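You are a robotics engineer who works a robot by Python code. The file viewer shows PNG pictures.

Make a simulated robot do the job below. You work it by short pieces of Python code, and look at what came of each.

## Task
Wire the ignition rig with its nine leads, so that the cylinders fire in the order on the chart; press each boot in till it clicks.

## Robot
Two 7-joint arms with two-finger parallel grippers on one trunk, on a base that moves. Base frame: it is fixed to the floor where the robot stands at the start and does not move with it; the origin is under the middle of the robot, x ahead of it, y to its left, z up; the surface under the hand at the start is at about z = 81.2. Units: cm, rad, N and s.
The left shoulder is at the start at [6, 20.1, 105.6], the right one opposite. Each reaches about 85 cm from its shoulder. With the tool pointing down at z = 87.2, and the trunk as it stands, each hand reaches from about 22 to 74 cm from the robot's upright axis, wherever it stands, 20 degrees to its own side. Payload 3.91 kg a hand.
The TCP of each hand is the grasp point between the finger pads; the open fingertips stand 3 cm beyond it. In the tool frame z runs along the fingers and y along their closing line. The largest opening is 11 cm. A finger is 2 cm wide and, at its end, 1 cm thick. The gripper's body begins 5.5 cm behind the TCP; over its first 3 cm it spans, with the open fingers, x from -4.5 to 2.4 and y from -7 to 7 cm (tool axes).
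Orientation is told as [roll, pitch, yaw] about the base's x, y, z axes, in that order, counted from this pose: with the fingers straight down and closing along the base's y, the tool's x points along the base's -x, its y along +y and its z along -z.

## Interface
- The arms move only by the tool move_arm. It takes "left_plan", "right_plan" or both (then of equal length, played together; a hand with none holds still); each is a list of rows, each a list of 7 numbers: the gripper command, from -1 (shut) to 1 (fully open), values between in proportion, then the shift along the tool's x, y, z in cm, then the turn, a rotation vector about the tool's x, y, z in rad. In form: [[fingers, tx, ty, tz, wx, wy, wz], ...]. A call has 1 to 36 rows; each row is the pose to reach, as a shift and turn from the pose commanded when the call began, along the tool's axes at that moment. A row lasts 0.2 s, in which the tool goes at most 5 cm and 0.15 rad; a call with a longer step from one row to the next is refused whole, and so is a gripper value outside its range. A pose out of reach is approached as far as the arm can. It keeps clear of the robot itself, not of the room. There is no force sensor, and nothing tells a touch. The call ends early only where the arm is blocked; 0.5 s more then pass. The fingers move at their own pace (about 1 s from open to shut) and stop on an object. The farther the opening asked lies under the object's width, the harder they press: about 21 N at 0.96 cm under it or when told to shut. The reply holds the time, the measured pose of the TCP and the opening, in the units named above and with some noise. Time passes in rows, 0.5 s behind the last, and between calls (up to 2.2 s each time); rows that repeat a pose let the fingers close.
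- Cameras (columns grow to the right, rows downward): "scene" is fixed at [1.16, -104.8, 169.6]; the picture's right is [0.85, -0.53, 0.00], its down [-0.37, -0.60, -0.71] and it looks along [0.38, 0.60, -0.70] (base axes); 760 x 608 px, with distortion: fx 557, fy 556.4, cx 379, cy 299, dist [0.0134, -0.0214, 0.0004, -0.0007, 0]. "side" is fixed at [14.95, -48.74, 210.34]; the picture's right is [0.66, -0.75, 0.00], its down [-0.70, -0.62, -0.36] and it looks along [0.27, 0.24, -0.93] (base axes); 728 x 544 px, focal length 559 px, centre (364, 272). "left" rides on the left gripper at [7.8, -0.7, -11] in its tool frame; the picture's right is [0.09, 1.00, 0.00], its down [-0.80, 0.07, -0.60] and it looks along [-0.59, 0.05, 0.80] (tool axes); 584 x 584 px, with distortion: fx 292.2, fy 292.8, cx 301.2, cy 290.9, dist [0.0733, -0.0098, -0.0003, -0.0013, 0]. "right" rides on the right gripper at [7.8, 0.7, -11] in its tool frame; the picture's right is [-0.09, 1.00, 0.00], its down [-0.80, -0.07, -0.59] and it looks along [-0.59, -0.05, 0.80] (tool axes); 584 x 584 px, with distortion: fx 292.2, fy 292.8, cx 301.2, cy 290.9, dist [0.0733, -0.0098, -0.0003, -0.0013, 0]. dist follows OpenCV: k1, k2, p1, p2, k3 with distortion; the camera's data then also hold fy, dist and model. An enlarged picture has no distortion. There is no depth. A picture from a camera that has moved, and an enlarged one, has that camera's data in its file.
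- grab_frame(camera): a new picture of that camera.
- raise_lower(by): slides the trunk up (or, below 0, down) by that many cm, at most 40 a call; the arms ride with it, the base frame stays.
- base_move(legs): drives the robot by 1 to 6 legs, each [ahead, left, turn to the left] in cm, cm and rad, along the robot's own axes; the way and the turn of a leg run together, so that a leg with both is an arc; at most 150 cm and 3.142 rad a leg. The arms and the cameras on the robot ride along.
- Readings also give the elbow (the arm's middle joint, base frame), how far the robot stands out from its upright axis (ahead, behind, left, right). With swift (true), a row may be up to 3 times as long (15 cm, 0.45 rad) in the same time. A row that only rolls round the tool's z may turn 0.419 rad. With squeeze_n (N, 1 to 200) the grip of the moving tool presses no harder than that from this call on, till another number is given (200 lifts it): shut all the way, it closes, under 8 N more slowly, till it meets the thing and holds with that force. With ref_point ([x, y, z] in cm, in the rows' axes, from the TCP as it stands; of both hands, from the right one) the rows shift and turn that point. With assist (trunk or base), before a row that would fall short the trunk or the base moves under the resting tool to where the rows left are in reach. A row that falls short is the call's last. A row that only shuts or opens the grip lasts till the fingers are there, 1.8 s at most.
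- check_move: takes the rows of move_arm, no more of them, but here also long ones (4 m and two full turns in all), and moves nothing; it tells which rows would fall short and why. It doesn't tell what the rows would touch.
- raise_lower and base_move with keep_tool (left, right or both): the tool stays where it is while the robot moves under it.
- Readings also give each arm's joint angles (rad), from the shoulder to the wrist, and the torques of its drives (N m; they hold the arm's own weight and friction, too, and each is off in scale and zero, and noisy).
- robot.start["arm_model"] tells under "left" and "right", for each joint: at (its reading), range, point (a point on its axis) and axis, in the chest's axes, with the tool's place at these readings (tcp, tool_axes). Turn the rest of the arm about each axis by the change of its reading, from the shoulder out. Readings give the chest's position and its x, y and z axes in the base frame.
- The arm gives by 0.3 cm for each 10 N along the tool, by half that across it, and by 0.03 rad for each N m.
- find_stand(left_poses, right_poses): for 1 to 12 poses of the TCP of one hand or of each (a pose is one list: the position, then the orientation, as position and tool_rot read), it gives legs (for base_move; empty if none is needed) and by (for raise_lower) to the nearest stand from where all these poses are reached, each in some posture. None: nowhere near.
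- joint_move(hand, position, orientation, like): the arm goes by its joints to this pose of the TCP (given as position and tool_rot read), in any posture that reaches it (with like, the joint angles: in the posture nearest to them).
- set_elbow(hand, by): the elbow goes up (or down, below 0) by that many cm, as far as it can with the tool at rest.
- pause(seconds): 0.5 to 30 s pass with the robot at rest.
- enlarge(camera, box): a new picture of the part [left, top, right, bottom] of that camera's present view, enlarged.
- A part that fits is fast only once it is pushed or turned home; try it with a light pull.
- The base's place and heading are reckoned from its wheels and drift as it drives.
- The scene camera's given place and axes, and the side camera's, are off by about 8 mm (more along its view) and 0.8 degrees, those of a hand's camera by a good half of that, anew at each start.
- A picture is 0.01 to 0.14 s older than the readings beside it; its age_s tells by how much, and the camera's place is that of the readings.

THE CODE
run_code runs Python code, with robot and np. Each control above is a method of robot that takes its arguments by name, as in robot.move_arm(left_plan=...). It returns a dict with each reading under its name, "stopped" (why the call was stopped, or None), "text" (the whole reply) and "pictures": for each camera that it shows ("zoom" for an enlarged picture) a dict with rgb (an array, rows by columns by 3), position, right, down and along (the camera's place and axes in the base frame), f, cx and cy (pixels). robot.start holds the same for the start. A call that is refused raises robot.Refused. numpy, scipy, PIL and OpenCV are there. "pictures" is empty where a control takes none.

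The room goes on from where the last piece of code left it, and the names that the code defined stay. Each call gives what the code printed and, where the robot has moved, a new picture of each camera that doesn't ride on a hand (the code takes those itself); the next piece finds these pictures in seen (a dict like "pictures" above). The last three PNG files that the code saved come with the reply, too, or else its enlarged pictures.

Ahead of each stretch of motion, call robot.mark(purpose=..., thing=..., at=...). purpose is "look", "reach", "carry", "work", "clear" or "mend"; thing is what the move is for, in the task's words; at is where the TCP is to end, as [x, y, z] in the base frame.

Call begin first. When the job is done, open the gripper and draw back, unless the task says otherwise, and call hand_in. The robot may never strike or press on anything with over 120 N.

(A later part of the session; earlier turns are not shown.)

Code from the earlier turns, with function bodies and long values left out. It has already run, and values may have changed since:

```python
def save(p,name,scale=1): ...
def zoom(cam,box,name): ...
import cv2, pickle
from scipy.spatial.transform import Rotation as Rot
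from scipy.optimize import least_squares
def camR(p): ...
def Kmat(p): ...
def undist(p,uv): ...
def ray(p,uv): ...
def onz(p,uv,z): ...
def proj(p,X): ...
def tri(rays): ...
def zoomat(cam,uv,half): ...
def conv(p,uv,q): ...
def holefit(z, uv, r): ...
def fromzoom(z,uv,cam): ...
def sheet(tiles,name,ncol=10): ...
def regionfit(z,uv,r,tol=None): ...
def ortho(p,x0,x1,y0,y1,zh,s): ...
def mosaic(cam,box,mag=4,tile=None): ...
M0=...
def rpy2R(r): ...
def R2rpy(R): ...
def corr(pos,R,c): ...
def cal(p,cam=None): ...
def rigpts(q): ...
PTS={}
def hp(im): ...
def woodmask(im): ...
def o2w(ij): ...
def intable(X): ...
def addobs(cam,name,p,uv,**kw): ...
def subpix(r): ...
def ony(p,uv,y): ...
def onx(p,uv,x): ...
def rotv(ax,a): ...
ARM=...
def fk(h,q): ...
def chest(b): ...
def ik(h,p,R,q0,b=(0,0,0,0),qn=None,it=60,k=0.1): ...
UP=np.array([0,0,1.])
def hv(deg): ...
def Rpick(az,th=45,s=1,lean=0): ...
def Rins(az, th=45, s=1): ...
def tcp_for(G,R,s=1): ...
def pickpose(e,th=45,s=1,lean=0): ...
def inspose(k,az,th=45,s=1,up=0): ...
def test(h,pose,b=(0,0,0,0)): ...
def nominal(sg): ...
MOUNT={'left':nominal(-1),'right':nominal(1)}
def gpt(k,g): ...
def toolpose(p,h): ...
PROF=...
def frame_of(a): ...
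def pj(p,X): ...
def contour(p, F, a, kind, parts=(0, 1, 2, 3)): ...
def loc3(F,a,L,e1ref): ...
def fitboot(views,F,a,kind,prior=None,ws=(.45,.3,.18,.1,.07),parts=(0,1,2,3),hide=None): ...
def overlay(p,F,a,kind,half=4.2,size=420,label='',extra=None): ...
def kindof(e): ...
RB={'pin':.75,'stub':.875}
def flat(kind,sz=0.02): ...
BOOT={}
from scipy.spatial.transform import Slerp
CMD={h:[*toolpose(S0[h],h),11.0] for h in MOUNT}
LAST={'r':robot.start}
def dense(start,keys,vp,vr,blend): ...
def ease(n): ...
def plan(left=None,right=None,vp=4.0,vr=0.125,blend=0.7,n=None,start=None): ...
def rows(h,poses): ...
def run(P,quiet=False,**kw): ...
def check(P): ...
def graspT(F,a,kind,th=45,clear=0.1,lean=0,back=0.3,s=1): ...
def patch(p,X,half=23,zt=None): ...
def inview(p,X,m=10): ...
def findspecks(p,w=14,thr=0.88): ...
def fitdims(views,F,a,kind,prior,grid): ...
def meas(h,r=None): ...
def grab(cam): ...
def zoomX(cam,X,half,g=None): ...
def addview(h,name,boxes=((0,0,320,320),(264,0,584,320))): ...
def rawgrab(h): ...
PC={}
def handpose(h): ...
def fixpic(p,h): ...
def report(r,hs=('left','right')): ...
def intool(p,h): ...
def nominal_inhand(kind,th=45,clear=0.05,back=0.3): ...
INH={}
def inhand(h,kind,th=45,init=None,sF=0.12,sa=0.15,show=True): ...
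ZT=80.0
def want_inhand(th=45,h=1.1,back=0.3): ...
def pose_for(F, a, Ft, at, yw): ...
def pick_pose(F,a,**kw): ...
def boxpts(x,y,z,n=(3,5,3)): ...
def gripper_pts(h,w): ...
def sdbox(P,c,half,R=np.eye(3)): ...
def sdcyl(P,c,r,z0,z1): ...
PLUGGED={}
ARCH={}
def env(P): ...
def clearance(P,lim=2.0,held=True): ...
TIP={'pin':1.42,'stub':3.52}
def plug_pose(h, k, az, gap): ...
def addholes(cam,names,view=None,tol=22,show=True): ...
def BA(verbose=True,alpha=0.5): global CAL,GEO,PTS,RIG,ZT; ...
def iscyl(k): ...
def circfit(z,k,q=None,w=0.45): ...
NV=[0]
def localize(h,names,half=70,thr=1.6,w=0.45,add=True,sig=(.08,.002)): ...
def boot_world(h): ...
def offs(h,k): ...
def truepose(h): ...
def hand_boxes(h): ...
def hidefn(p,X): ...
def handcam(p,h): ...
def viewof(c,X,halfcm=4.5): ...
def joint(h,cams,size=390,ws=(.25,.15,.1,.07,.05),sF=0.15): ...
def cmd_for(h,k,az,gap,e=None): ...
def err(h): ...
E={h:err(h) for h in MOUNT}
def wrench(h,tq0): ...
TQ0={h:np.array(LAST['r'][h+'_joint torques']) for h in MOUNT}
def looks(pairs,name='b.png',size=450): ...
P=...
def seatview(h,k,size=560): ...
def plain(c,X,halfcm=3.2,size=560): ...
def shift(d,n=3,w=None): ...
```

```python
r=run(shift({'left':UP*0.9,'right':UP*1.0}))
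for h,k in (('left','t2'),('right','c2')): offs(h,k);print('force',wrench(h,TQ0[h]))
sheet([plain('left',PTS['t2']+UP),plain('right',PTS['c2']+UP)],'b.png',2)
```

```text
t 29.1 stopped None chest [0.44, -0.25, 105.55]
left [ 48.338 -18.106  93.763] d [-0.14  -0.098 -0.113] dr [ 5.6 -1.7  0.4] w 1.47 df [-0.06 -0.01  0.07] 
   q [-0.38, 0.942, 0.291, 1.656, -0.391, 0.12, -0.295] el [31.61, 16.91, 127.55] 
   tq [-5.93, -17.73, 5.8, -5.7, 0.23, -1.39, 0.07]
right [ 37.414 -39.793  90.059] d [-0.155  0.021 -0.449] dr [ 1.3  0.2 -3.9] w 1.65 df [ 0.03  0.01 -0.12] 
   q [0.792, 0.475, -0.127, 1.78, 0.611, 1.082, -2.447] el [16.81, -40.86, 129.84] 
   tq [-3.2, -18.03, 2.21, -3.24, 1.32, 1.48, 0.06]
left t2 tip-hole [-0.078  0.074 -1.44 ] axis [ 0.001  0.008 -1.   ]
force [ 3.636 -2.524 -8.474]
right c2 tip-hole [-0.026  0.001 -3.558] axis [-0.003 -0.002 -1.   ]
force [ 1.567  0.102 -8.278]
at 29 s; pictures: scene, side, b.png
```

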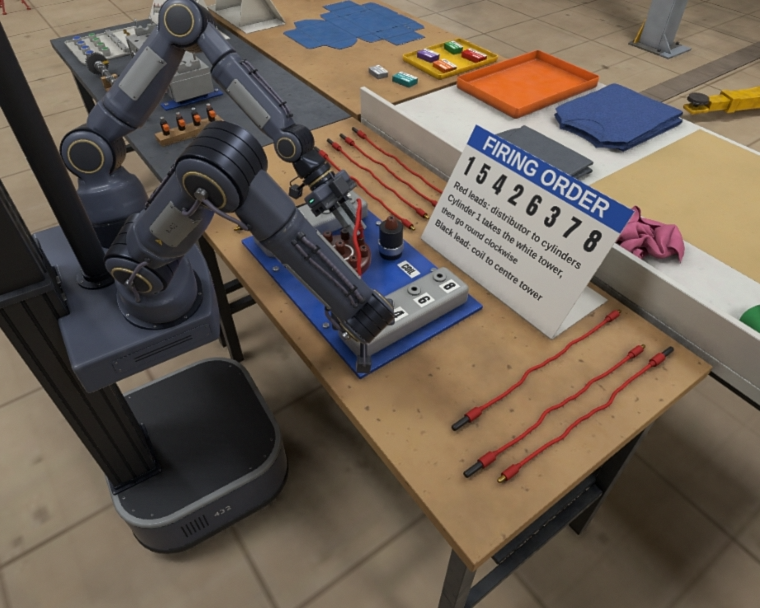

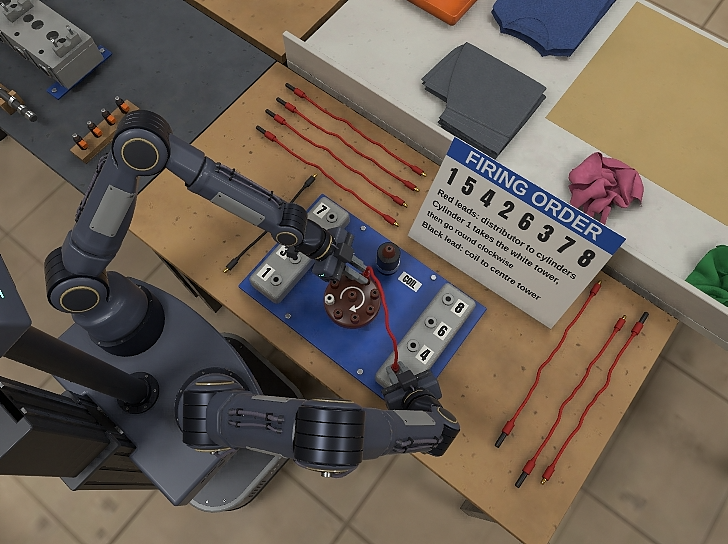

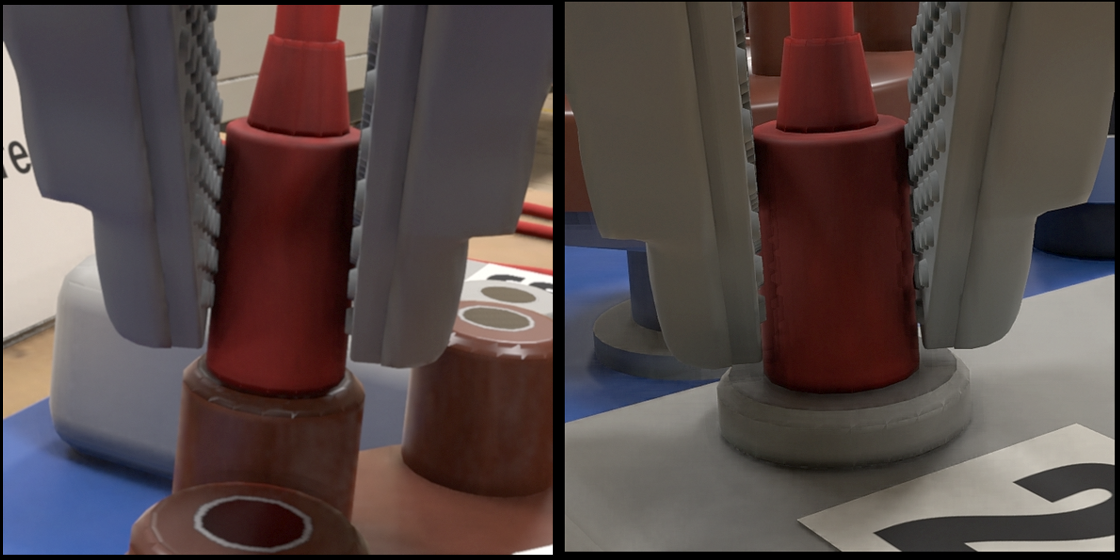

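```python
for e in BOOT:
    if e[0]!='N':
        k=kindof(e);F,a=BOOT[e];vs=[cal(M0['side'])]+([cal(M0['scene'])] if e[0]=='R' else [])
        o,d=ray(vs[0],pj(vs[0],F+np.array([0.4,0,-0.85])));F=o+d*(ZT+RB[k]-o[2])/d[2]
        BOOT[e]=fitboot(vs,F,a,k,flat(k),ws=(.6,.4,.3,.18,.1));print(e,BOOT[e][0],np.degrees(np.arctan2(BOOT[e][1][1],BOOT[e][1][0])).round(1))
def tp(e,**kw): return graspT(*BOOT[e],kindof(e),**kw)
def track(h,poses,q,b):
    # follow a chain of poses with a local IK, report the worst error and joint margin
    out=[];prev=None
    for p,R in poses:
        if prev is None: q,er=ik(h,p,R,q,b,qn=ARM[h]['at']*[1,1,1,1,0,0,0]+q*[0,0,0,0,1,1,1],k=0.03)
        else:
            S=Slerp([0,1],Rot.from_matrix([prev[1],R]))
            for t in np.linspace(0,1,9)[1:]: q,er=ik(h,prev[0]+(p-prev[0])*t,S(t).as_matrix(),q,b,qn=ARM[h]['at']*[1,1,1,1,0,0,0]+q*[0,0,0,0,1,1,1],k=0.01,it=25)
        out.append((q,er));prev=(p,R)
    return out
def Rvert(az): return Rpick(az+180,0)   # tool upright, cable leaving toward az
for b in [(2,-35,0,0),(2,-38,0.17,0),(4,-45,0,0),(0,-42,0.3,0)]:
    print('stand',b)
    ch={'right':[('v0',(np.array([45,-62,110.]),Rvert(0))),('R1s',tp('R1s')),('R2s',tp('R2s')),('v0',(np.array([45,-62,110.]),Rvert(0))),('hand',(np.array([42,-72,118.]),Rvert(80))),('c6',inspose('c6',80)),('c8',inspose('c8',80)),('v130',(np.array([60,-70,100.]),Rvert(130))),('R3s',tp('R3s'))],
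        'left':[('take',(np.array([45,-45,103.]),Rins(-90,70))),('t6',inspose('t6',-40)),('t4',inspose('t4',-70)),('t8',inspose('t8',-30)),('coil',inspose('coil',-90)),('v',(np.array([35,10,100.]),Rvert(0))),('Bn',tp('Bn'))]}
    for h in ch:
        res=track(h,[c[1] for c in ch[h]],ARM[h]['at'],b)
        for (n,_),(q,er) in zip(ch[h],res): print('  ',h,n,q.round(2),round(er,1),'margin',np.minimum(q-ARM[h]['rng'][:,0],ARM[h]['rng'][:,1]-q).min().round(2))
```

```text
Bn [31.073 10.029 80.788] -176.8
Bf [64.202 12.005 80.788] 3.8
L1s [65.694 31.147 80.888] 93.2
L1p [ 68.311 -12.971  80.788] -86.8
L2s [71.339 33.094 80.888] 93.3
L2p [ 74.074 -11.039  80.788] -86.4
L3s [76.25  33.672 80.888] 94.2
L3p [ 79.613 -10.442  80.788] -85.7
L4s [81.516 35.212 80.888] 93.7
L4p [84.458 -8.878 80.788] -86.3
R1s [ 44.764 -65.549  80.89 ] -175.2
R1p [ 88.822 -61.816  80.787] 5.0
R2s [ 40.99  -73.926  80.892] -176.6
R2p [ 85.126 -71.2    80.788] 3.6
R3p [ 42.864 -77.844  80.789] -176.2
R3s [ 86.986 -74.904  80.889] 3.8
stand (2, -35, 0, 0)
   right v0 [ 0.02  0.2   0.1   1.61 -0.38  1.38  0.15] 0.0 margin 0.63
   right R1s [ 0.18  1.13 -0.04  1.1  -0.42  1.67 -0.02] 0.0 margin 0.34
   right R2s [ 0.33  1.04 -0.06  1.18 -0.5   1.61 -0.14] 0.0 margin 0.4
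   right v0 [ 0.02  0.2   0.09  1.61 -0.37  1.38  0.15] 0.0 margin 0.63
   right hand [ 0.17  0.09  0.04  1.38 -0.35  1.62 -1.55] 0.0 margin 0.38
   right c6 [ 0.2   0.79  0.3   1.77  0.44  0.51 -1.79] 0.0 margin 0.88
   right c8 [ 0.05  0.9   0.13  1.48  0.51  0.69 -1.78] 0.0 margin 1.16
   right v130 [ 0.13  0.71 -0.08  1.07 -0.3   1.31 -2.38] 0.0 margin 0.62
   right R3s [ 0.26  1.59  1.33  0.03 -1.23  0.83 -3.  ] 29.7 margin 0.0
   left take [-0.32  0.72  0.48  1.54 -0.37  0.97 -0.66] 0.0 margin 1.03
   left t6 [ 0.46  0.44  0.5   2.28 -0.11 -0.11 -0.75] 0.0 margin 0.37
   left t4 [ 0.97  0.58  0.79  1.95  0.08  0.63 -1.62] 0.0 margin 0.7
   left t8 [ 1.18  0.49  1.24  2.63  0.71 -0.45 -1.55] 0.0 margin 0.03
   left coil [ 0.25  0.79  0.08  1.32  0.4   1.15 -1.94] 0.0 margin 0.85
   left v [ 0.07  0.11 -0.57  1.83 -0.26  1.02 -0.52] 0.0 margin 0.82
   left Bn [ 0.33  0.9  -0.41  1.45 -0.34  1.37 -0.32] 0.0 margin 0.64
stand (2, -38, 0.17, 0)
   right v0 [ 0.07  0.05  0.02  1.73 -0.36  1.36  0.2 ] 0.0 margin 0.65
   right R1s [ 0.29  1.   -0.09  1.29 -0.37  1.56  0.01] 0.0 margin 0.45
   right R2s [ 0.44  0.91 -0.13  1.37 -0.44  1.49 -0.12] 0.0 margin 0.51
   right v0 [ 0.08  0.05  0.03  1.73 -0.36  1.36  0.2 ] 0.0 margin 0.65
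   right hand [ 0.15 -0.07 -0.11  1.51 -0.35  1.61 -1.51] 0.0 margin 0.4
   right c6 [ 0.28  0.68  0.25  1.9   0.64  0.44 -1.94] 0.0 margin 0.75
   right c8 [ 0.13  0.79  0.06  1.62  0.67  0.62 -1.9 ] 0.0 margin 1.03
   right v130 [ 0.21  0.55 -0.17  1.26 -0.26  1.22 -2.37] 0.0 margin 0.63
   right R3s [ 0.8   1.42  1.21  0.66 -1.49  0.64 -3.  ] 6.2 margin 0.0
   left take [-0.39  0.8   0.52  1.46 -0.38  1.03 -0.74] 0.0 margin 0.98
   left t6 [ 0.36  0.55  0.51  2.15 -0.02 -0.   -0.92] 0.0 margin 0.5
   left t4 [ 0.58  0.63  0.51  1.79  0.22  0.73 -1.75] 0.0 margin 0.86
   left t8 [ 1.02  0.59  1.17  2.5   0.92 -0.39 -1.87] 0.0 margin 0.15
   left coil [ 0.04  0.94 -0.04  1.1   0.47  1.29 -1.96] 0.0 margin 0.72
   left v [-0.09  0.3  -0.62  1.68 -0.15  1.05 -0.6 ] 0.0 margin 0.96
   left Bn [ 0.22  1.02 -0.37  1.24 -0.36  1.49 -0.35] 0.0 margin 0.52
stand (4, -45, 0, 0)
   right v0 [-0.15  0.22  0.2   1.7  -0.38  1.37  0.45] 0.0 margin 0.64
   right R1s [ 0.07  1.13  0.06  1.25 -0.37  1.6   0.2 ] 0.0 margin 0.41
   right R2s [ 0.2   1.    0.    1.4  -0.43  1.52  0.09] 0.0 margin 0.49
   right v0 [-0.16  0.22  0.19  1.7  -0.38  1.37  0.45] 0.0 margin 0.64
   right hand [-0.    0.03  0.15  1.55 -0.35  1.61 -1.24] 0.0 margin 0.39
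   right c6 [ 0.05  0.89  0.42  1.79  0.23  0.3  -1.44] 0.0 margin 0.86
   right c8 [-0.05  0.98  0.28  1.5   0.34  0.5  -1.52] 0.0 margin 1.08
   right v130 [-0.01  0.66  0.    1.27 -0.37  1.24 -2.13] 0.0 margin 0.77
   right R3s [ 0.46  1.38  0.77  0.73 -1.32  0.5  -2.93] 0.0 margin 0.07
   left take [-0.14  0.48  0.45  1.78 -0.25  0.93 -0.88] 0.0 margin 0.87
   left t6 [ 0.8   0.31  0.47  2.26  1.11  0.27 -2.22] 0.0 margin 0.39
   left t4 [ 0.41  0.44 -0.24  1.83  0.68  1.04 -2.3 ] 0.0 margin 0.7
   left t8 [ 0.3   0.06 -0.36  2.55  1.51  0.48 -2.67] 0.0 margin 0.11
   left coil [ 0.23  0.78 -0.27  1.25  0.59  1.39 -2.2 ] 0.0 margin 0.62
   left v [ 0.22  0.26 -0.76  1.6  -0.03  1.07 -0.93] 0.0 margin 0.94
   left Bn [ 0.48  0.96 -0.52  1.22 -0.33  1.41 -0.56] 0.0 margin 0.59
stand (0, -42, 0.3, 0)
   right v0 [ 0.09  0.01 -0.01  1.75 -0.36  1.36  0.28] 0.0 margin 0.65
   right R1s [ 0.36  0.96 -0.11  1.32 -0.31  1.53  0.03] 0.0 margin 0.47
   right R2s [ 0.5   0.87 -0.16  1.42 -0.38  1.46 -0.1 ] 0.0 margin 0.55
   right v0 [ 0.1   0.01  0.    1.75 -0.36  1.36  0.28] 0.0 margin 0.65
   right hand [ 0.13 -0.13 -0.16  1.55 -0.36  1.62 -1.42] 0.0 margin 0.39
   right c6 [ 0.33  0.66  0.24  1.9   0.71  0.4  -1.95] 0.0 margin 0.75
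   right c8 [ 0.18  0.77  0.03  1.62  0.73  0.59 -1.9 ] 0.0 margin 1.03
   right v130 [ 0.25  0.5  -0.21  1.31 -0.23  1.2  -2.33] 0.0 margin 0.67
   right R3s [ 0.91  1.32  1.06  0.76 -1.43  0.56 -3.  ] 1.7 margin 0.0
   left take [-0.41  0.89  0.53  1.34 -0.39  1.11 -0.87] 0.0 margin 0.9
   left t6 [ 0.28  0.66  0.48  1.96  0.1   0.15 -1.11] 0.0 margin 0.69
   left t4 [ 0.31  0.75  0.29  1.55  0.31  0.9  -1.83] 0.0 margin 1.11
   left t8 [ 0.75  0.56  0.88  2.32  1.1  -0.16 -2.11] 0.0 margin 0.33
   left coil [-0.04  1.17 -0.06  0.71  0.46  1.5  -1.91] 0.0 margin 0.5
   left v [-0.1   0.51 -0.59  1.43 -0.05  1.14 -0.69] 0.0 margin 0.87
   left Bn [ 0.17  1.21 -0.36  0.88 -0.37  1.68 -0.43] 0.0 margin 0.32
at 29 s; pictures: none, as the robot has not moved
```

```python
PLUGGED.update(t2=1,c2=1)
def release(hs,keys,w=2.9,down=0.2,back=4.5,go=True):
    st={h:[CMD[h][0]-UP*down,CMD[h][1],w] for h in hs}
    K={h:[(st[h][0]-st[h][1][:,2]*back,st[h][1],w,0.6)]+list(keys[h]) for h in hs}
    P=plan(**K,start=st)
    for h in hs: P[h]=[[st[h][0],st[h][1],0.0],[st[h][0],st[h][1],w]]+P[h]
    return P
P=release(['left','right'],{'left':[(np.array([40,2,116.]),Rins(-100,65),3.4)],'right':[(np.array([34,-46,104.]),Rins(45,70),3.4),(np.array([36,-40,112.]),Rins(-10,90),3.4)]})
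check(P);clearance(P,held=False)
robot.mark(purpose='clear',thing='red lead of cylinder 2',at=[40.,2.,116.])
r=run(P);INH.clear()
zs=zoom('scene',[280,160,460,340],'zs.png');zd=zoom('side',[300,230,480,400],'zd.png')
```

```text
19 rows: every row is in reach
left 19 rows; near: {('finger', 'towers'): (0.2, 0), ('finger', 'boot t2'): (-0.3, 0)}
right 19 rows; near: {('finger', 'bank'): (0.9, 1), ('finger', 'boot c2'): (-0.3, 0)}
hands apart 18.5 boot gap [22. 22. 23. 24. 26. 28. 29. 31. 33. 34. 35. 35. 36. 37. 38. 39. 40. 40. 41.]
t 33.8 stopped None chest [0.17, -0.09, 105.58]
left [ 39.921   1.904 116.229] d [-0.079 -0.096  0.229] dr [-4.6 -1.5  1.1] w 3.43 df [-0.1   0.17 -0.12] 
   q [0.166, 0.408, 0.904, 1.539, -0.215, 1.346, -0.99] el [19.32, 33.03, 134.12] 
   tq [-3.51, -9.01, 3.48, -6.15, 0.31, -0.18, 0.04]
right [ 35.861 -39.974 112.04 ] d [-0.139  0.026  0.04 ] dr [-4.6 -6.8 -1.1] w 3.39 df [-0.02  0.01 -0.12] 
   q [0.339, -0.003, 0.035, 1.63, -0.34, 1.408, -0.091] el [5.96, -31.76, 137.14] 
   tq [-1.48, -7.95, 1.88, -5.69, 0.1, -0.11, -0.04]
at 34 s; pictures: scene, side, zs.png, zd.png
```

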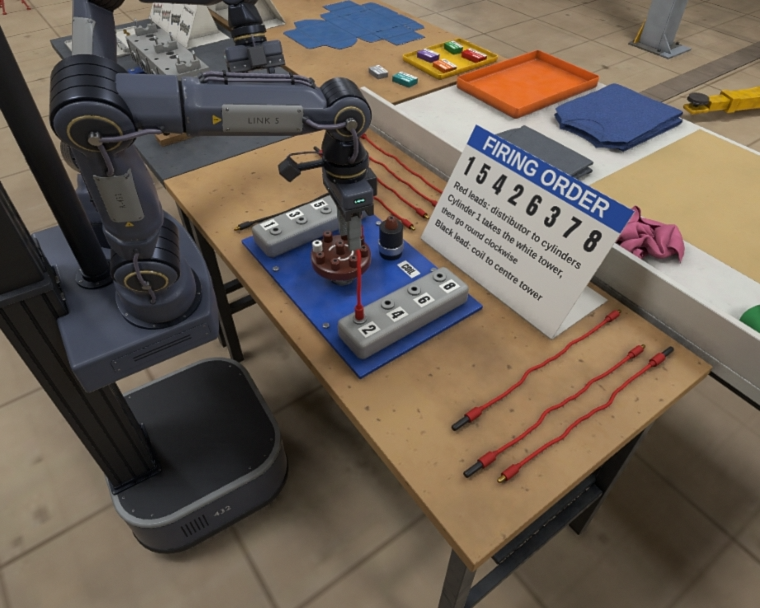

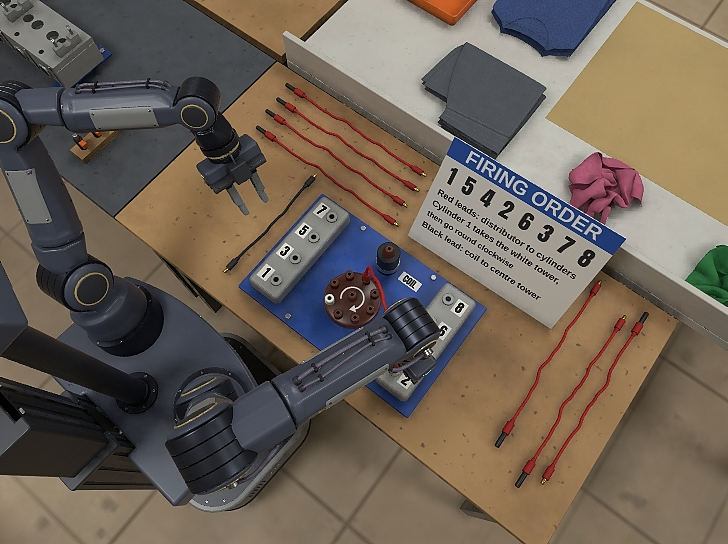

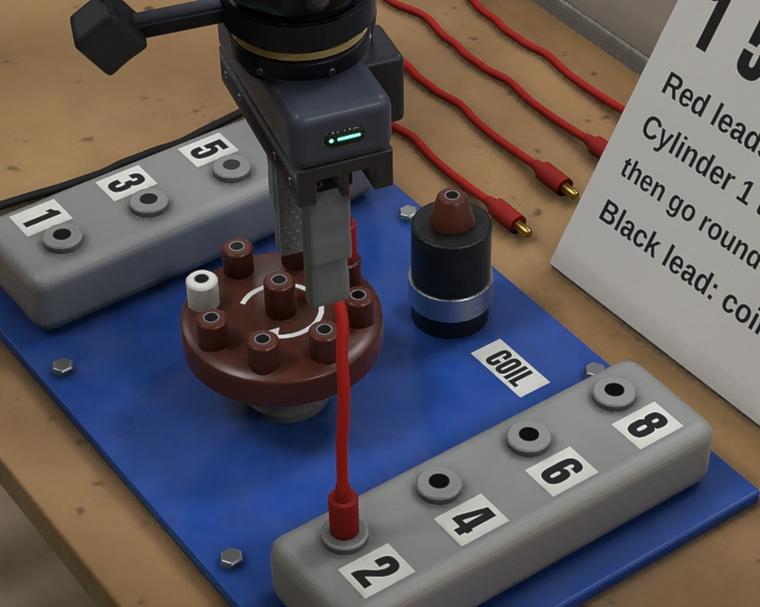

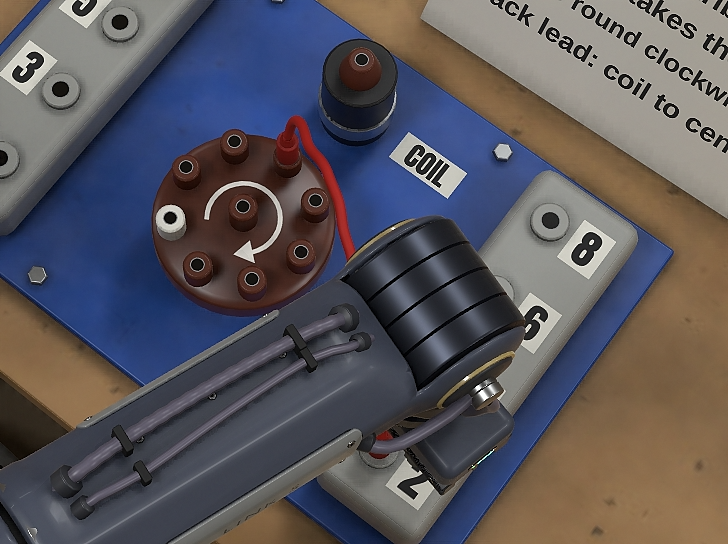

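```python
tl=localize('right',['t1','t8','t7','t3','t5','tc','c4','c6'])+localize('left',['c1','c3','c5','c7','t1','t5','t8','tc'])
addview('left','left_v%d'%NV[0]);addview('right','right_v%d'%(NV[0]-1))
BA();sheet(tl,'h.png',8)
TW=[np.eye(3),np.zeros(3)]
def handpose(h):
    r=LAST['r'];key=(h,r['time'])
    if key not in PC:
        tp_,R=toolpose(rawgrab(h),h);p2,R2=meas(h);PC[key]=((tp_+p2)/2,R,(p2-tp_))
    p,R=PC[key][:2];return TW[0]@p+TW[1],TW[0]@R
def fixpic(p,h):
    p['cam']=h
    if h in MOUNT:
        pt,R=handpose(h);Rw=MOUNT[h][1]@R.T;p.update(position=pt+R@MOUNT[h][0],right=Rw[0],down=Rw[1],along=Rw[2])
    return p
def leg(dx,dy,th):
    s_,c_=(np.sin(th)/th,(1-np.cos(th))/th) if abs(th)>1e-6 else (1,0);return [float((s_*dx+c_*dy)/(s_*s_+c_*c_)),float((-c_*dx+s_*dy)/(s_*s_+c_*c_)),float(th)]
def step(lg):
    rel={h:(handpose(h)[1].T@(CMD[h][0]-handpose(h)[0]),handpose(h)[1].T@CMD[h][1]) for h in MOUNT}
    r=robot.base_move(legs=lg);LAST['r']=r;print(r['text']);return rel
def recmd(rel):
    for h in MOUNT:
        p,R=handpose(h);CMD[h][0]=p+R@rel[h][0];CMD[h][1]=R@rel[h][1]
robot.mark(purpose='reach',thing='red leads right of the rig',at=[47.,-73.,112.])
rel=step([leg(2,-43,0.25)])
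save(np.hstack([rawgrab('left')['rgb'],rawgrab('right')['rgb']]),'hands.png',1.2)
```

```text
right localized: shift [ 0.025  0.042 -0.15 ] rot [-0.8  1.  -0.7] res {'t1': 0.021, 't8': 0.005, 't7': 0.003, 't3': 0.004, 'tc': 0.005, 'c4': 0.005}
left localized: shift [-0.044  0.068 -0.032] rot [-0.8  1.3  0.1] res {'c1': 0.009, 'c3': 0.003, 'c5': 0.004, 'c7': 0.003, 't1': 0.005, 't5': 0.004, 't8': 0.031, 'tc': 0.031}
left_v4 4 specks
right_v3 8 specks
chi2 110.5
scene [-0.208  0.564  0.416] [10.  -1.  -1.2] sd [0.087 0.043 0.081] rms 0.48 65
side [ 0.251 -0.104 -0.797] [ 0.7 -4.1 -1.3] sd [0.074 0.063 0.074] rms 0.4 73
left [ 0.055  0.063 -0.132] [7.8 8.  3.6] sd [0.014 0.032 0.037] rms 0.44 69
right [0.067 0.049 0.326] [ 4.9 -0.6  3. ] sd [0.016 0.032 0.037] rms 0.33 43
RIG [ 43.996 -20.358   2.421   5.201  90.632  91.241  57.963 -19.45   91.836  47.488 -20.127   0.065   7.     17.502  87.028  -0.003] ZT 80.001 GEO [ 2.339  4.623  2.538 -6.42   0.981  5.598  3.006] grms 0.33
sd [0.034 0.031 0.001 0.004 0.031 0.032]
left0 [ 0.013  0.085 -0.099] [1.4 1.6 0.2]
left1 [-0.061 -0.004 -0.035] [1.  0.2 0.3]
left2 [ 0.033  0.037 -0.044] [-0.2 -0.8 -0.7]
left_v1 [ 0.024  0.021 -0.01 ] [-0.5 -0.3  2.2]
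left_v4 [-0.059 -0.021 -0.028] [-0.5  0.9 -0.4]
right0 [-0.038 -0.054  0.071] [ 1.3  0.7 -1.2]
right_v2 [-0.017  0.003  0.039] [-0.2 -0.4 -0.5]
right_v3 [-0.    -0.054  0.119] [-0.8  0.1 -0.5]
time: 36.7
left_position: [40.34, -31.33, 116.18]
left_tool_rot: [0.002, -0.436, -1.502]
left_width: 3.43
left_joint angles: [0.164, 0.41, 0.902, 1.538, -0.215, 1.347, -0.988]
left_joint torques: [-3.17, -9.53, 3.73, -5.68, 0.38, -0.25, 0.02]
left_elbow: [12.88, -6.39, 133.73]
right_position: [46.49, -73.1, 111.81]
right_tool_rot: [-0.003, -0.002, 0.069]
right_width: 3.39
right_joint angles: [0.339, -0.003, 0.035, 1.63, -0.339, 1.408, -0.094]
right_joint torques: [-1.82, -8.48, 1.9, -5.69, 0.0, -0.02, 0.0]
right_elbow: [14.96, -72.29, 137.12]
trunk travel left (down, up): [-50.0, 9.0]
robot x, y, heading: [2.08, -42.98, 0.24]
stands out: [46.9, 28.7, 40.7, 45.9]
chest position: [2.17, -42.81, 105.5]
chest axes: [[0.9706, 0.2409, -0.0014], [-0.2409, 0.9706, 0.0007], [0.0015, -0.0003, 1.0]]
at 37 s; pictures: scene, side, h.png, hands.png
```

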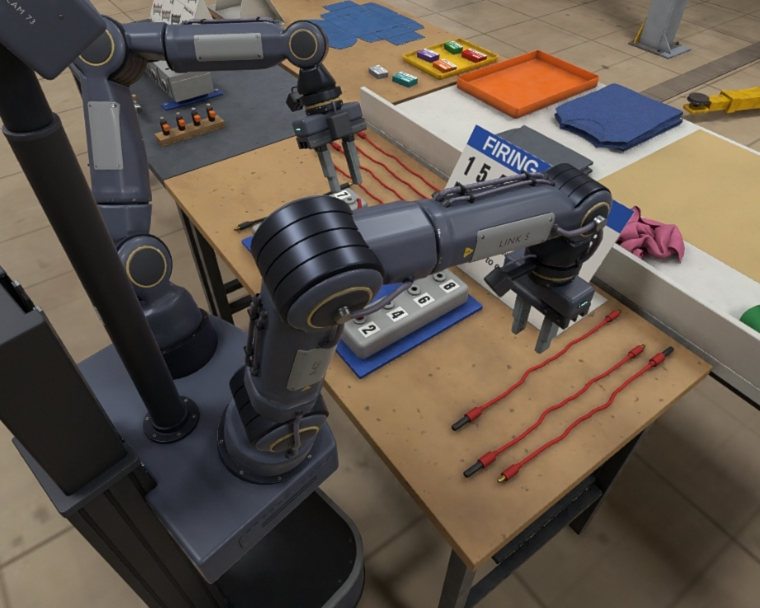

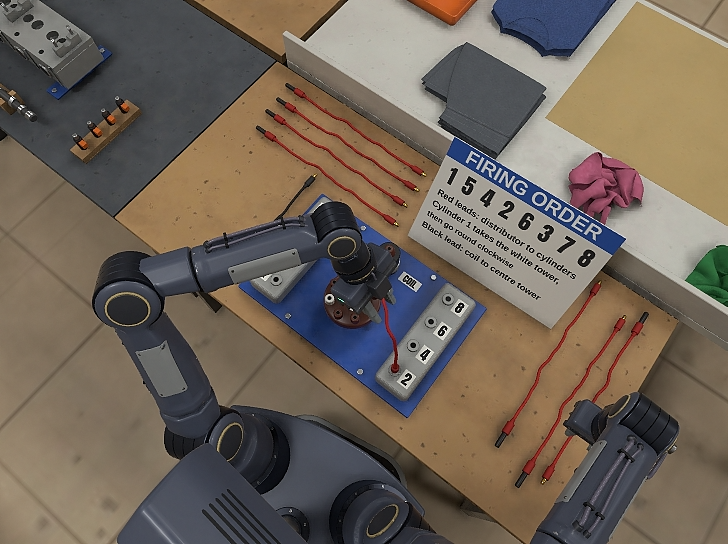

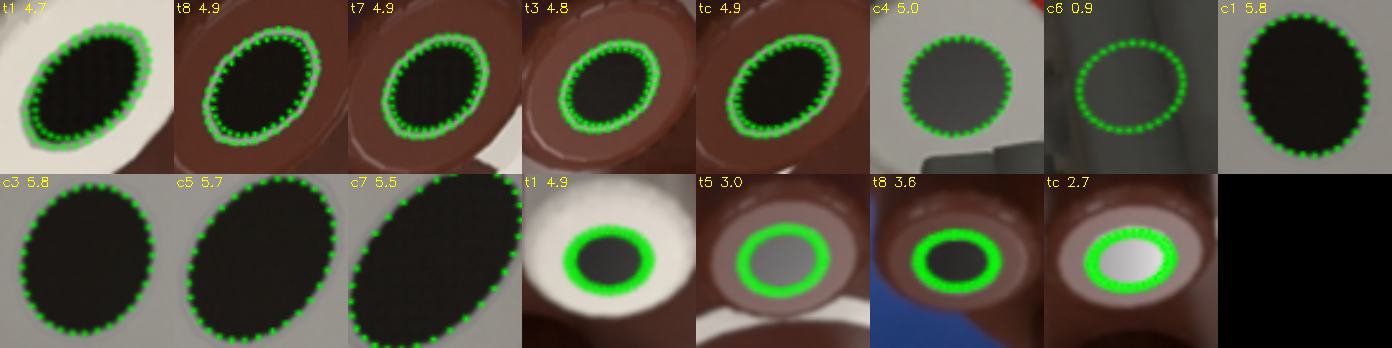

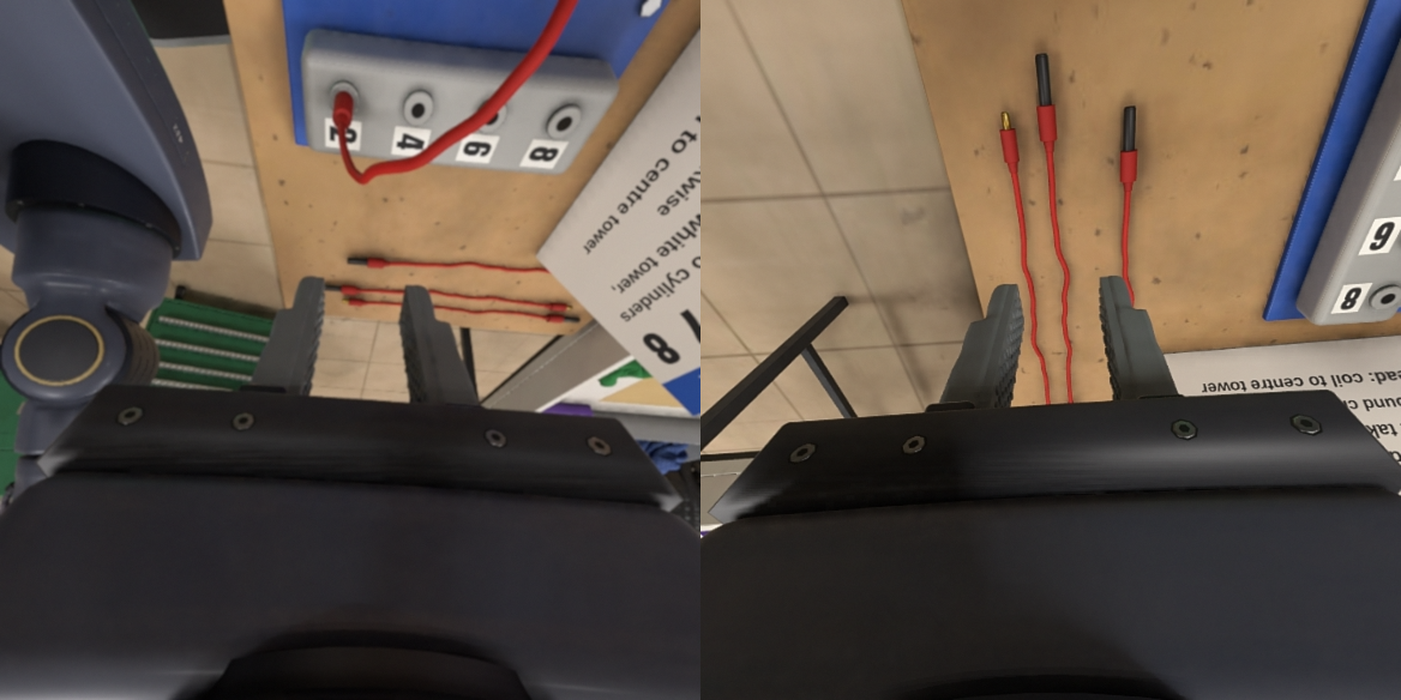

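```python
def relocal(holes={},w=24,boxes=((0,0,320,320),(264,0,584,320))):
    ob=[]
    for h in MOUNT:
        for b in boxes:
            z=fixpic(robot.enlarge(camera=h,box=list(b))['pictures']['zoom'],h);q=cal(z)
            for nm,uv in findspecks(z,w=w,thr=0.86): ob.append((h,nm,onz(q,uv,ZT),PTS[nm]))
        for k in holes.get(h,[]):
            z=zoomX(h,PTS[k],60);c,s_,t,d=circfit(z,k,w=w/12*0.6)
            if s_>2.5: ob.append((h,k,onz(cal(z),c,PTS[k][2]),PTS[k]))
    A_=np.array([o[2][:2] for o in ob]);B_=np.array([o[3][:2] for o in ob]);c=A_.mean(0)
    f=lambda x:((A_-c)@rotv(UP,x[2])[:2,:2].T+c+x[:2]-B_).ravel()
    x=least_squares(f,np.r_[np.median(B_-A_,0),0],loss='cauchy',f_scale=0.08).x;e=f(x).reshape(-1,2)
    print('shift',x,'at',c)
    for h in MOUNT:
        m=np.array([o[0]==h for o in ob]);print(h,m.sum(),'median res',np.median(e[m],0) if m.any() else '',np.linalg.norm(e[m],axis=1).round(2))
    Rz=rotv(UP,x[2]);t=np.r_[c+x[:2],0]-Rz@np.r_[c,0]
    TW[0]=Rz@TW[0];TW[1]=Rz@TW[1]+t
relocal({'left':['c4','c8'],'right':['c8']});relocal({'left':['c4','c8'],'right':['c8']},w=8)
recmd(rel)
def basepose():
    r=LAST['r'];c=TW[0]@np.array(r['chest position'])+TW[1];x=TW[0]@np.array(r['chest axes'][0]);return (c[0],c[1],np.arctan2(x[1],x[0]),c[2]-105.55)
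print(basepose())
# elastic model of a lead, to foresee arches and free ends
from scipy.optimize import minimize
def elastica(P0,t0,P1=None,t1=None,L=39.0,Lg=14.0,mb=10.0,n=20,init=None,floor=None,bl=3.0):
    ds=L/n
    if init is None:
        s_=(np.arange(n)+.5)/n
        d=(P1-P0) if P1 is not None else np.r_[t0[:2],0];d=np.r_[d[:2],0];d/=np.linalg.norm(d)+1e-9
        T=np.outer(1-s_,t0)+np.outer(s_,t1 if t1 is not None else -UP)+np.outer(np.sin(np.pi*s_),d)
    else: T=init
    def En(x):
        T=x.reshape(n,3);nr=np.linalg.norm(T,axis=1,keepdims=True);U=T/nr;X=P0+np.cumsum(U,0)*ds
        g=np.zeros_like(U);D=np.diff(U,axis=0);E_=0.5*(D**2).sum()/ds;g[1:]+=D/ds;g[:-1]-=D/ds
        E_+=((U[0]-t0)**2).sum()/ds;g[0]+=2*(U[0]-t0)/ds
        wz=(n-np.arange(n)-.5)*ds*ds/Lg**3
        if P1 is not None:
            E_+=((U[-1]-t1)**2).sum()/ds;g[-1]+=2*(U[-1]-t1)/ds;e=X[-1]-P1;E_+=0.25*e@e;g+=0.5*e*ds
        else:
            wz=wz+mb*ds/Lg**3;wz[-1]+=mb*bl/Lg**3
            if floor is not None:
                pen=floor-(X[-1,2]+U[-1,2]*2*bl)
                if pen>0: E_+=0.1*pen**2;g[:,2]-=0.2*pen*ds;g[-1,2]-=0.2*pen*2*bl
        E_+=wz@U[:,2];g[:,2]+=wz
        g=(g-U*(g*U).sum(1,keepdims=True))/nr;return E_,g.ravel()
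    x=minimize(En,(T/np.linalg.norm(T,axis=1,keepdims=True)).ravel(),jac=True,method='L-BFGS-B',options=dict(maxiter=3000,ftol=1e-13,gtol=1e-8)).x.reshape(n,3);U=x/np.linalg.norm(x,axis=1,keepdims=True)
    return np.vstack([P0,P0+np.cumsum(U,0)*ds]),U
def densify(C,m=4):
    t=np.arange(len(C));u=np.linspace(0,t[-1],m*(len(C)-1)+1);return np.stack([np.interp(u,t,C[:,i]) for i in range(3)],1)
print('lead length',np.linalg.norm(BOOT['L1s'][0]-BOOT['L1p'][0])-7.6,np.linalg.norm(BOOT['Bn'][0]-BOOT['Bf'][0])-7.6)
def drawC(v,Cs,cols=((0,255,0),(0,255,255),(255,255,0),(255,0,255))):
    t=v['rgb'].copy()
    for i,C in enumerate(Cs):
        C=C[((C-v['position'])@camR(v).T)[:,2]>2]
        if len(C):
            for u in proj(v,C):
                if np.abs(u).max()<5000: cv2.circle(t,tuple(np.round(u).astype(int)),2,cols[i%len(cols)],-1)
    return t
Cs=[elastica(PTS['t2']+UP*3.8,UP,PTS['c2']+UP*3.8,-UP,L=37,Lg=Lg)[0] for Lg in (30,10)]
print(Cs[0][:,2].max(),Cs[1][:,2].max())
vs=[handcam(rawgrab('left'),'left'),cal(zoomX('side',[44,-29,95],70))]
save(np.hstack([drawC(vs[0],Cs)[:544],drawC(vs[1],Cs)]),'b.png')
for Lg in (10,13,16,20):
    C,U=elastica(np.array([28,10.8,95.3]),np.array([0,-.707,.707]),L=37,Lg=Lg,floor=80.5,bl=3.7);print(Lg,C[-1],U[-1],C[:,2].max())
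```

```text
shift [-0.152  0.566  0.005] at [ 52.389 -60.977]
left 19 median res [-0.034  0.029] [0.07 0.05 0.05 0.04 0.1  0.06 0.04 0.09 0.05 0.04 0.06 0.04 0.06 0.04 0.03 0.06 0.03 0.01 0.02]
right 14 median res [ 0.042 -0.05 ] [0.07 0.07 0.05 0.07 0.05 0.06 0.06 0.07 0.07 0.06 0.08 0.07 0.08 0.03]
shift [ 0. -0. -0.] at [ 52.237 -60.412]
left 19 median res [-0.033  0.027] [0.07 0.04 0.05 0.03 0.07 0.06 0.05 0.09 0.06 0.05 0.07 0.05 0.07 0.03 0.02 0.05 0.03 0.02 0.01]
right 14 median res [ 0.04  -0.049] [0.08 0.08 0.04 0.06 0.05 0.06 0.06 0.07 0.05 0.05 0.07 0.07 0.07 0.04]
(np.float64(1.9236272434890314), np.float64(-42.5091432467909), np.float64(0.2485506217454881), np.float64(-0.04999999999999716))
lead length 36.5954607038758 25.588093460328928
105.34231658510635 105.1813007703619
10 [ 28.    -18.078  78.729] [ 0.    -0.973  0.229] 96.29712807321835
13 [ 28.    -21.647  82.354] [ 0.    -0.967 -0.255] 97.07711527417659
16 [ 28.    -21.91   84.253] [ 0.    -0.861 -0.509] 97.79512708777351
20 [ 28.    -21.517  85.252] [ 0.    -0.766 -0.642] 98.39613944324638
at 37 s; pictures: b.png
```

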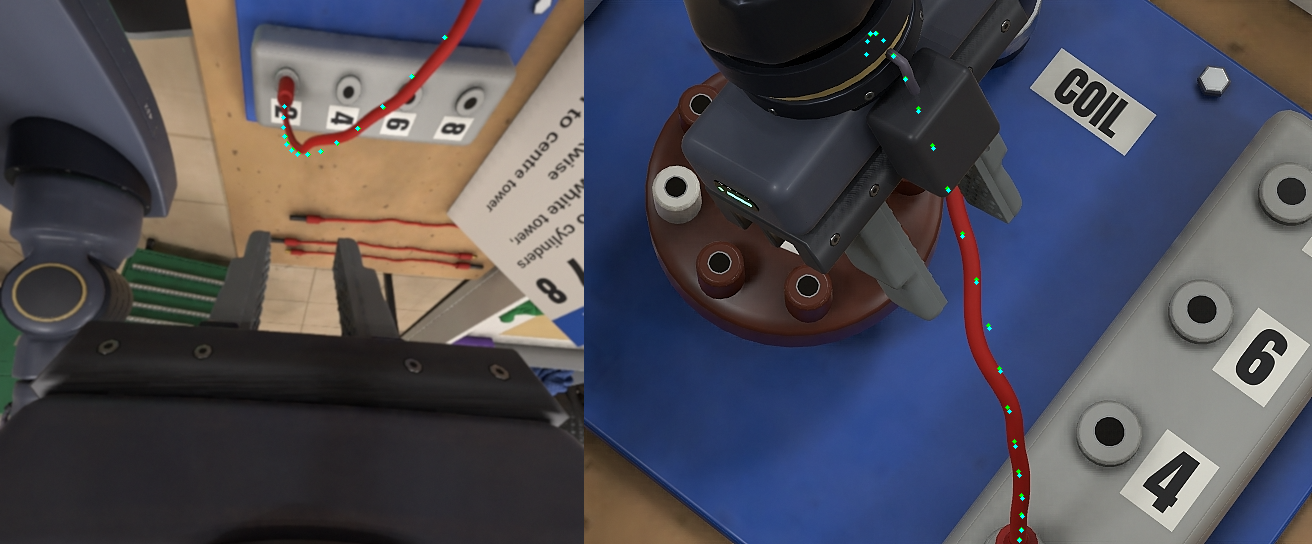

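```python
def arch(k1,k2,L=37): return densify(elastica(PTS[k1]+UP*3.8,UP,PTS[k2]+UP*3.8,-UP,L=L,Lg=14.2)[0])
ARCH['2']=arch('t2','c2')
for el in (0,20,45,60,75):
    for mb in (5,9):
        t0=np.array([np.cos(np.radians(el)),0,np.sin(np.radians(el))]);C,U=elastica(np.zeros(3),t0,L=37,Lg=14.2,mb=mb,bl=2.5)
        print(el,mb,'end',C[-1].round(1),'dir',np.degrees(np.arctan2(U[-1,2],U[-1,0])).round(0),'top',C[:,2].max().round(1))
pg,Rg=tp('R1s',clear=0.06)
P=plan(right=[(pg+UP*4,Rg,3.4)]);check(P);clearance(P)
```

```text
0 5 end [ 15.    0.  -31.2] dir -81.0 top 0.0
0 9 end [ 13.6   0.  -31.7] dir -84.0 top 0.0
20 5 end [ 17.6   0.  -28.5] dir -79.0 top 0.3
20 9 end [ 16.    0.  -29.3] dir -82.0 top 0.3
45 5 end [ 20.2   0.  -24.5] dir -75.0 top 1.5
45 9 end [ 18.3   0.  -25.7] dir -80.0 top 1.4
60 5 end [ 21.5   0.  -21.8] dir -73.0 top 2.6
60 9 end [ 19.3   0.  -23.3] dir -78.0 top 2.4
75 5 end [ 22.4   0.  -18.8] dir -70.0 top 3.8
75 9 end [ 20.1   0.  -20.7] dir -76.0 top 3.5
9 rows: every row is in reach
right 9 rows; near: {}
at 37 s; pictures: scene, side
```

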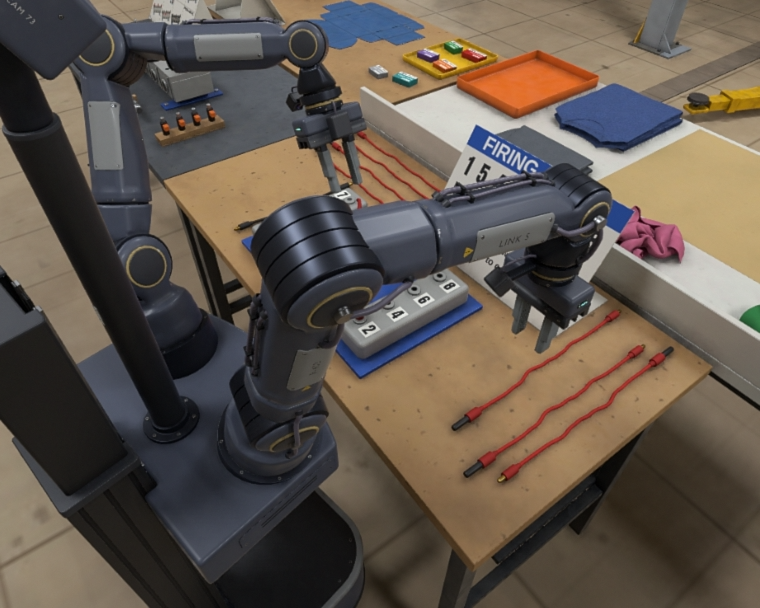

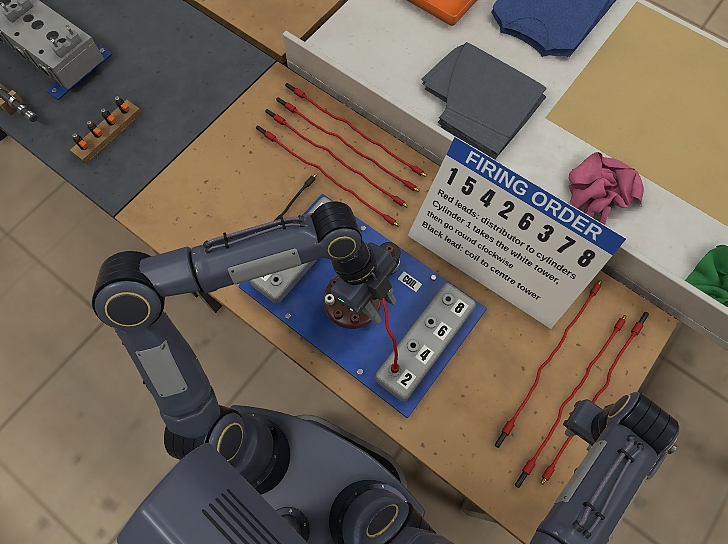

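```python
def pre_pick(h,e,via=(),w=3.4,other=None,hgt=3.5,**kw):
    pg,Rg=tp(e,clear=0.03,**kw);K={h:list(via)+[(pg+UP*hgt,Rg,w)]}
    if other: K.update(other)
    P=plan(**K);check(P);clearance(P,held=False);return P,pg
def refit(h,e,onflat=True):
    k=kindof(e);F,a=BOOT[e];v=viewof(h,F,4.6);F2,a2=fitboot([v],F,a,k,flat(k,0.01),ws=(.5,.3,.18,.1,.07));print(e,'moved',F2-F,np.degrees(np.arctan2(a2[1],a2[0])-np.arctan2(a[1],a[0])).round(1));BOOT[e]=(F2,a2)
    return overlay(v,F2,a2,k,size=520,half=4.6)
def take(h,e,w=2.7,ez=0.05,**kw):
    pg,Rg=tp(e,clear=0.03,**kw);ep,eR=err(h);ep=ep+UP*ez
    P=plan(**{h:[(pg-ep,eR.T@Rg,w)]},vp=1.4);P[h]+=[[P[h][-1][0],P[h][-1][1],0.0]]
    r=run(P);p,R=handpose(h);print('corner z',(p+R@[-1,0,3])[2].round(2))
    F,a=BOOT[e];return inhand2(h,kindof(e),(R.T@(F-p),R.T@a))
def inhand2(h,kind,init,sa=0.012,sF=0.1):
    F0,a0=[np.array(v,float) for v in init];G=F0-1.6*a0;G[1]=0;a0[1]=0;a0/=np.linalg.norm(a0)
    return inhand(h,kind,init=(G+1.6*a0,a0),sa=sa,sF=sF)
P,pg=pre_pick('right','R1s')
robot.mark(purpose='reach',thing='plug boot of a red lead',at=list(map(float,pg)))
r=run(P);save(refit('right','R1s'),'b.png')
```

```text
9 rows: every row is in reach
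right 9 rows; near: {}
t 38.8 stopped None chest [2.31, -42.74, 105.71]
right [ 47.938 -65.278  86.406] d [0.056 0.01  0.047] dr [-1.3 -6.9 -2.5] w 3.39 df [ 0.01  0.08 -0.09] 
   q [0.316, 0.883, -0.026, 1.398, -0.346, 1.567, 0.101] el [40.61, -69.62, 122.75] 
   tq [-3.69, -17.96, 1.51, -3.07, 0.11, 0.6, 0.01]
R1s moved [ 0.025 -0.043  0.003] 0.2
at 39 s; pictures: scene, side, b.png
```

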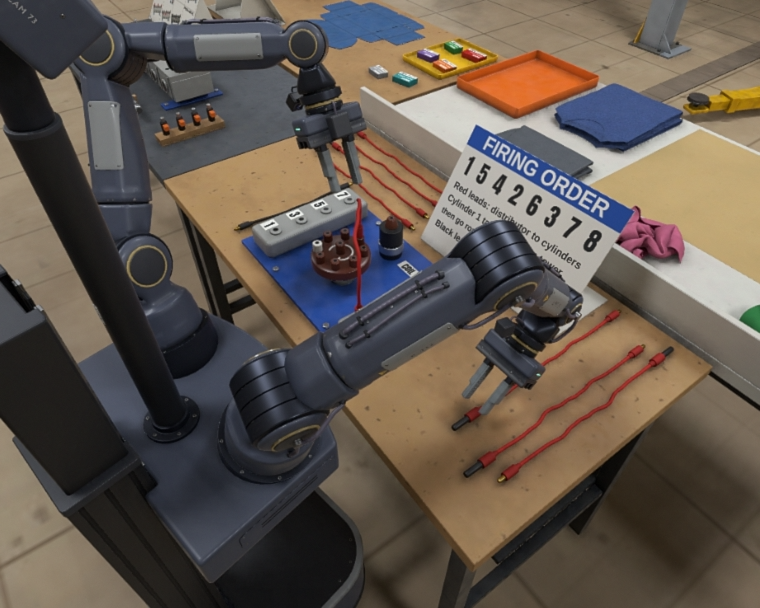

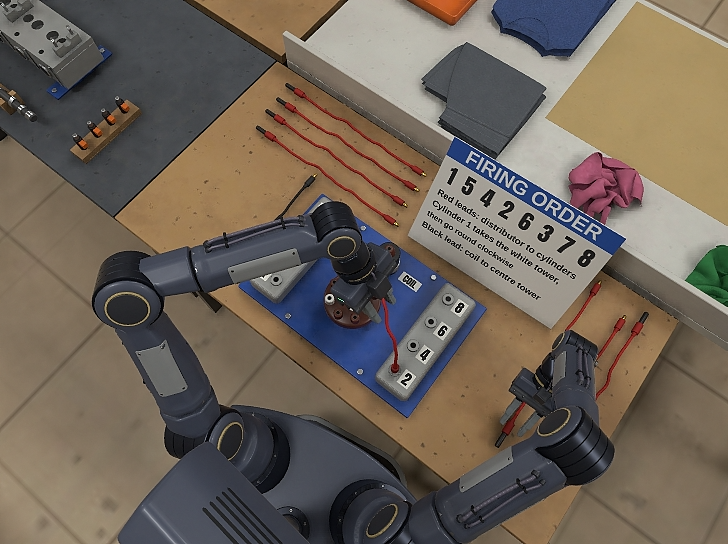

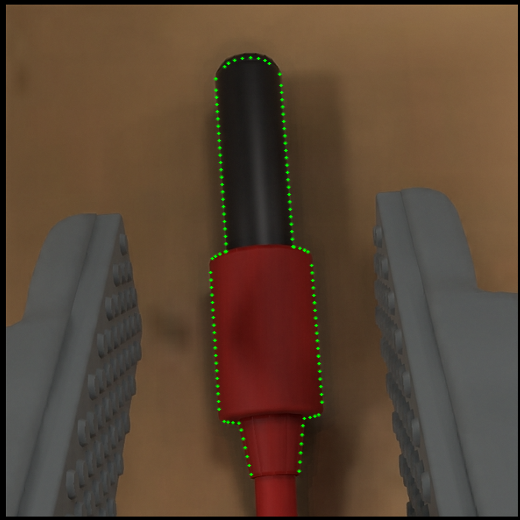

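```python
PROF['stub']=[(-2.72,0,.89,.89),(0,3.45,.59,.59),(3.45,3.62,.59,.43),(-3.78,-2.72,.4,.56)];TIP['stub']=3.6
save(take('right','R1s'),'b.png')
def holdpose(h,X,az,el):
    # pose that puts the cable's start at X, leaving toward az and el degrees upward
    t=np.cos(np.radians(el))*hv(az)+np.sin(np.radians(el))*UP;F,a,k=INH[h]
    return pose_for(np.array(X,float)-3.8*t,-t,F,a,Rins(az)[:,1])
def freeend(h,pose,L=37,kind='pin',floor=80.4):
    p,R=pose[:2];F,a,k=INH[h];C,U=elastica(p+R@(F-3.8*a),-R@a,L=L,Lg=14.2,mb=6 if kind=='pin' else 10,bl=2.6 if kind=='pin' else 3.7,floor=floor)
    return C[-1]+3.8*U[-1],U[-1],C
def sweep(h,P,every=3,**kw):
    for i in list(range(0,len(P[h]),every))+[len(P[h])-1]:
        F,a,C=freeend(h,P[h][i],**kw);X=np.vstack([densify(C,2),F+np.outer([-2,0,1.5],a)]);d={k:round(float(v.min()),1) for k,v in env(X).items() if v.min()<3 and k!='table'}
        print(i,'free end',F.round(1),a.round(2),d)
p0,R0_=CMD['right'][:2]
KR=[(p0+[0.5,0,4],R0_,0,.7),(*holdpose('right',[49,-67,106],5,40),0),(*holdpose('right',[46,-71,118],35,60),0,.7),(*holdpose('right',[41,-75,123],80,68),0,.6)]
Fh,ah,C=freeend('right',KR[-1]);pg,Rg=pick_pose(Fh,ah);print(Fh,ah)
P=plan(right=KR,left=[(pg-Rg[:,2]*13+UP*2,Rg,4.0)],blend=1.2);check(P);clearance(P);sweep('right',P)
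```

```text
t 40.6 stopped None chest [2.28, -42.73, 105.71]
right [ 47.981 -65.259  82.885] d [0.132 0.07  0.121] dr [-0.3 -4.9  5.7] w 1.63 df [-0.07 -0.06 -0.15] 
   q [0.33, 0.967, -0.035, 1.368, -0.36, 1.518, 0.091] el [41.95, -69.32, 120.41] 
   tq [-3.77, -17.12, 1.32, -2.79, -0.04, 0.29, 0.0]
corner z 80.06
right in hand F [0.851 0.011 3.661] a [0.708 0.002 0.706] tilt 44.9 off-axis -0.0 along -0.01
[ 44.901 -52.875  98.637] [ 0.05   0.284 -0.958]
27 rows: every row is in reach
left 27 rows; near: {}
right 27 rows; near: {('finger', 'table'): (1.2, 0)}
hands apart 24.6 boot gap []
0 free end [ 87.6 -61.9  79.8] [0.92 0.08 0.38] {}
3 free end [ 87.4 -62.5  80.4] [ 0.99  0.09 -0.05] {}
6 free end [ 81.3 -63.6  81.3] [ 0.76  0.07 -0.65] {}
9 free end [ 69.8 -63.4  81.7] [ 0.29  0.06 -0.96] {}
12 free end [ 66.5 -61.   87.3] [ 0.23  0.1  -0.97] {}
15 free end [ 63.1 -57.9  92.3] [ 0.21  0.16 -0.96] {}
18 free end [ 58.8 -55.6  94.4] [ 0.18  0.21 -0.96] {}
21 free end [ 53.6 -53.8  96.2] [ 0.13  0.25 -0.96] {}
24 free end [ 47.4 -52.9  98. ] [ 0.08  0.28 -0.96] {}
26 free end [ 44.9 -52.9  98.6] [ 0.05  0.28 -0.96] {}
at 41 s; pictures: scene, side, b.png
```

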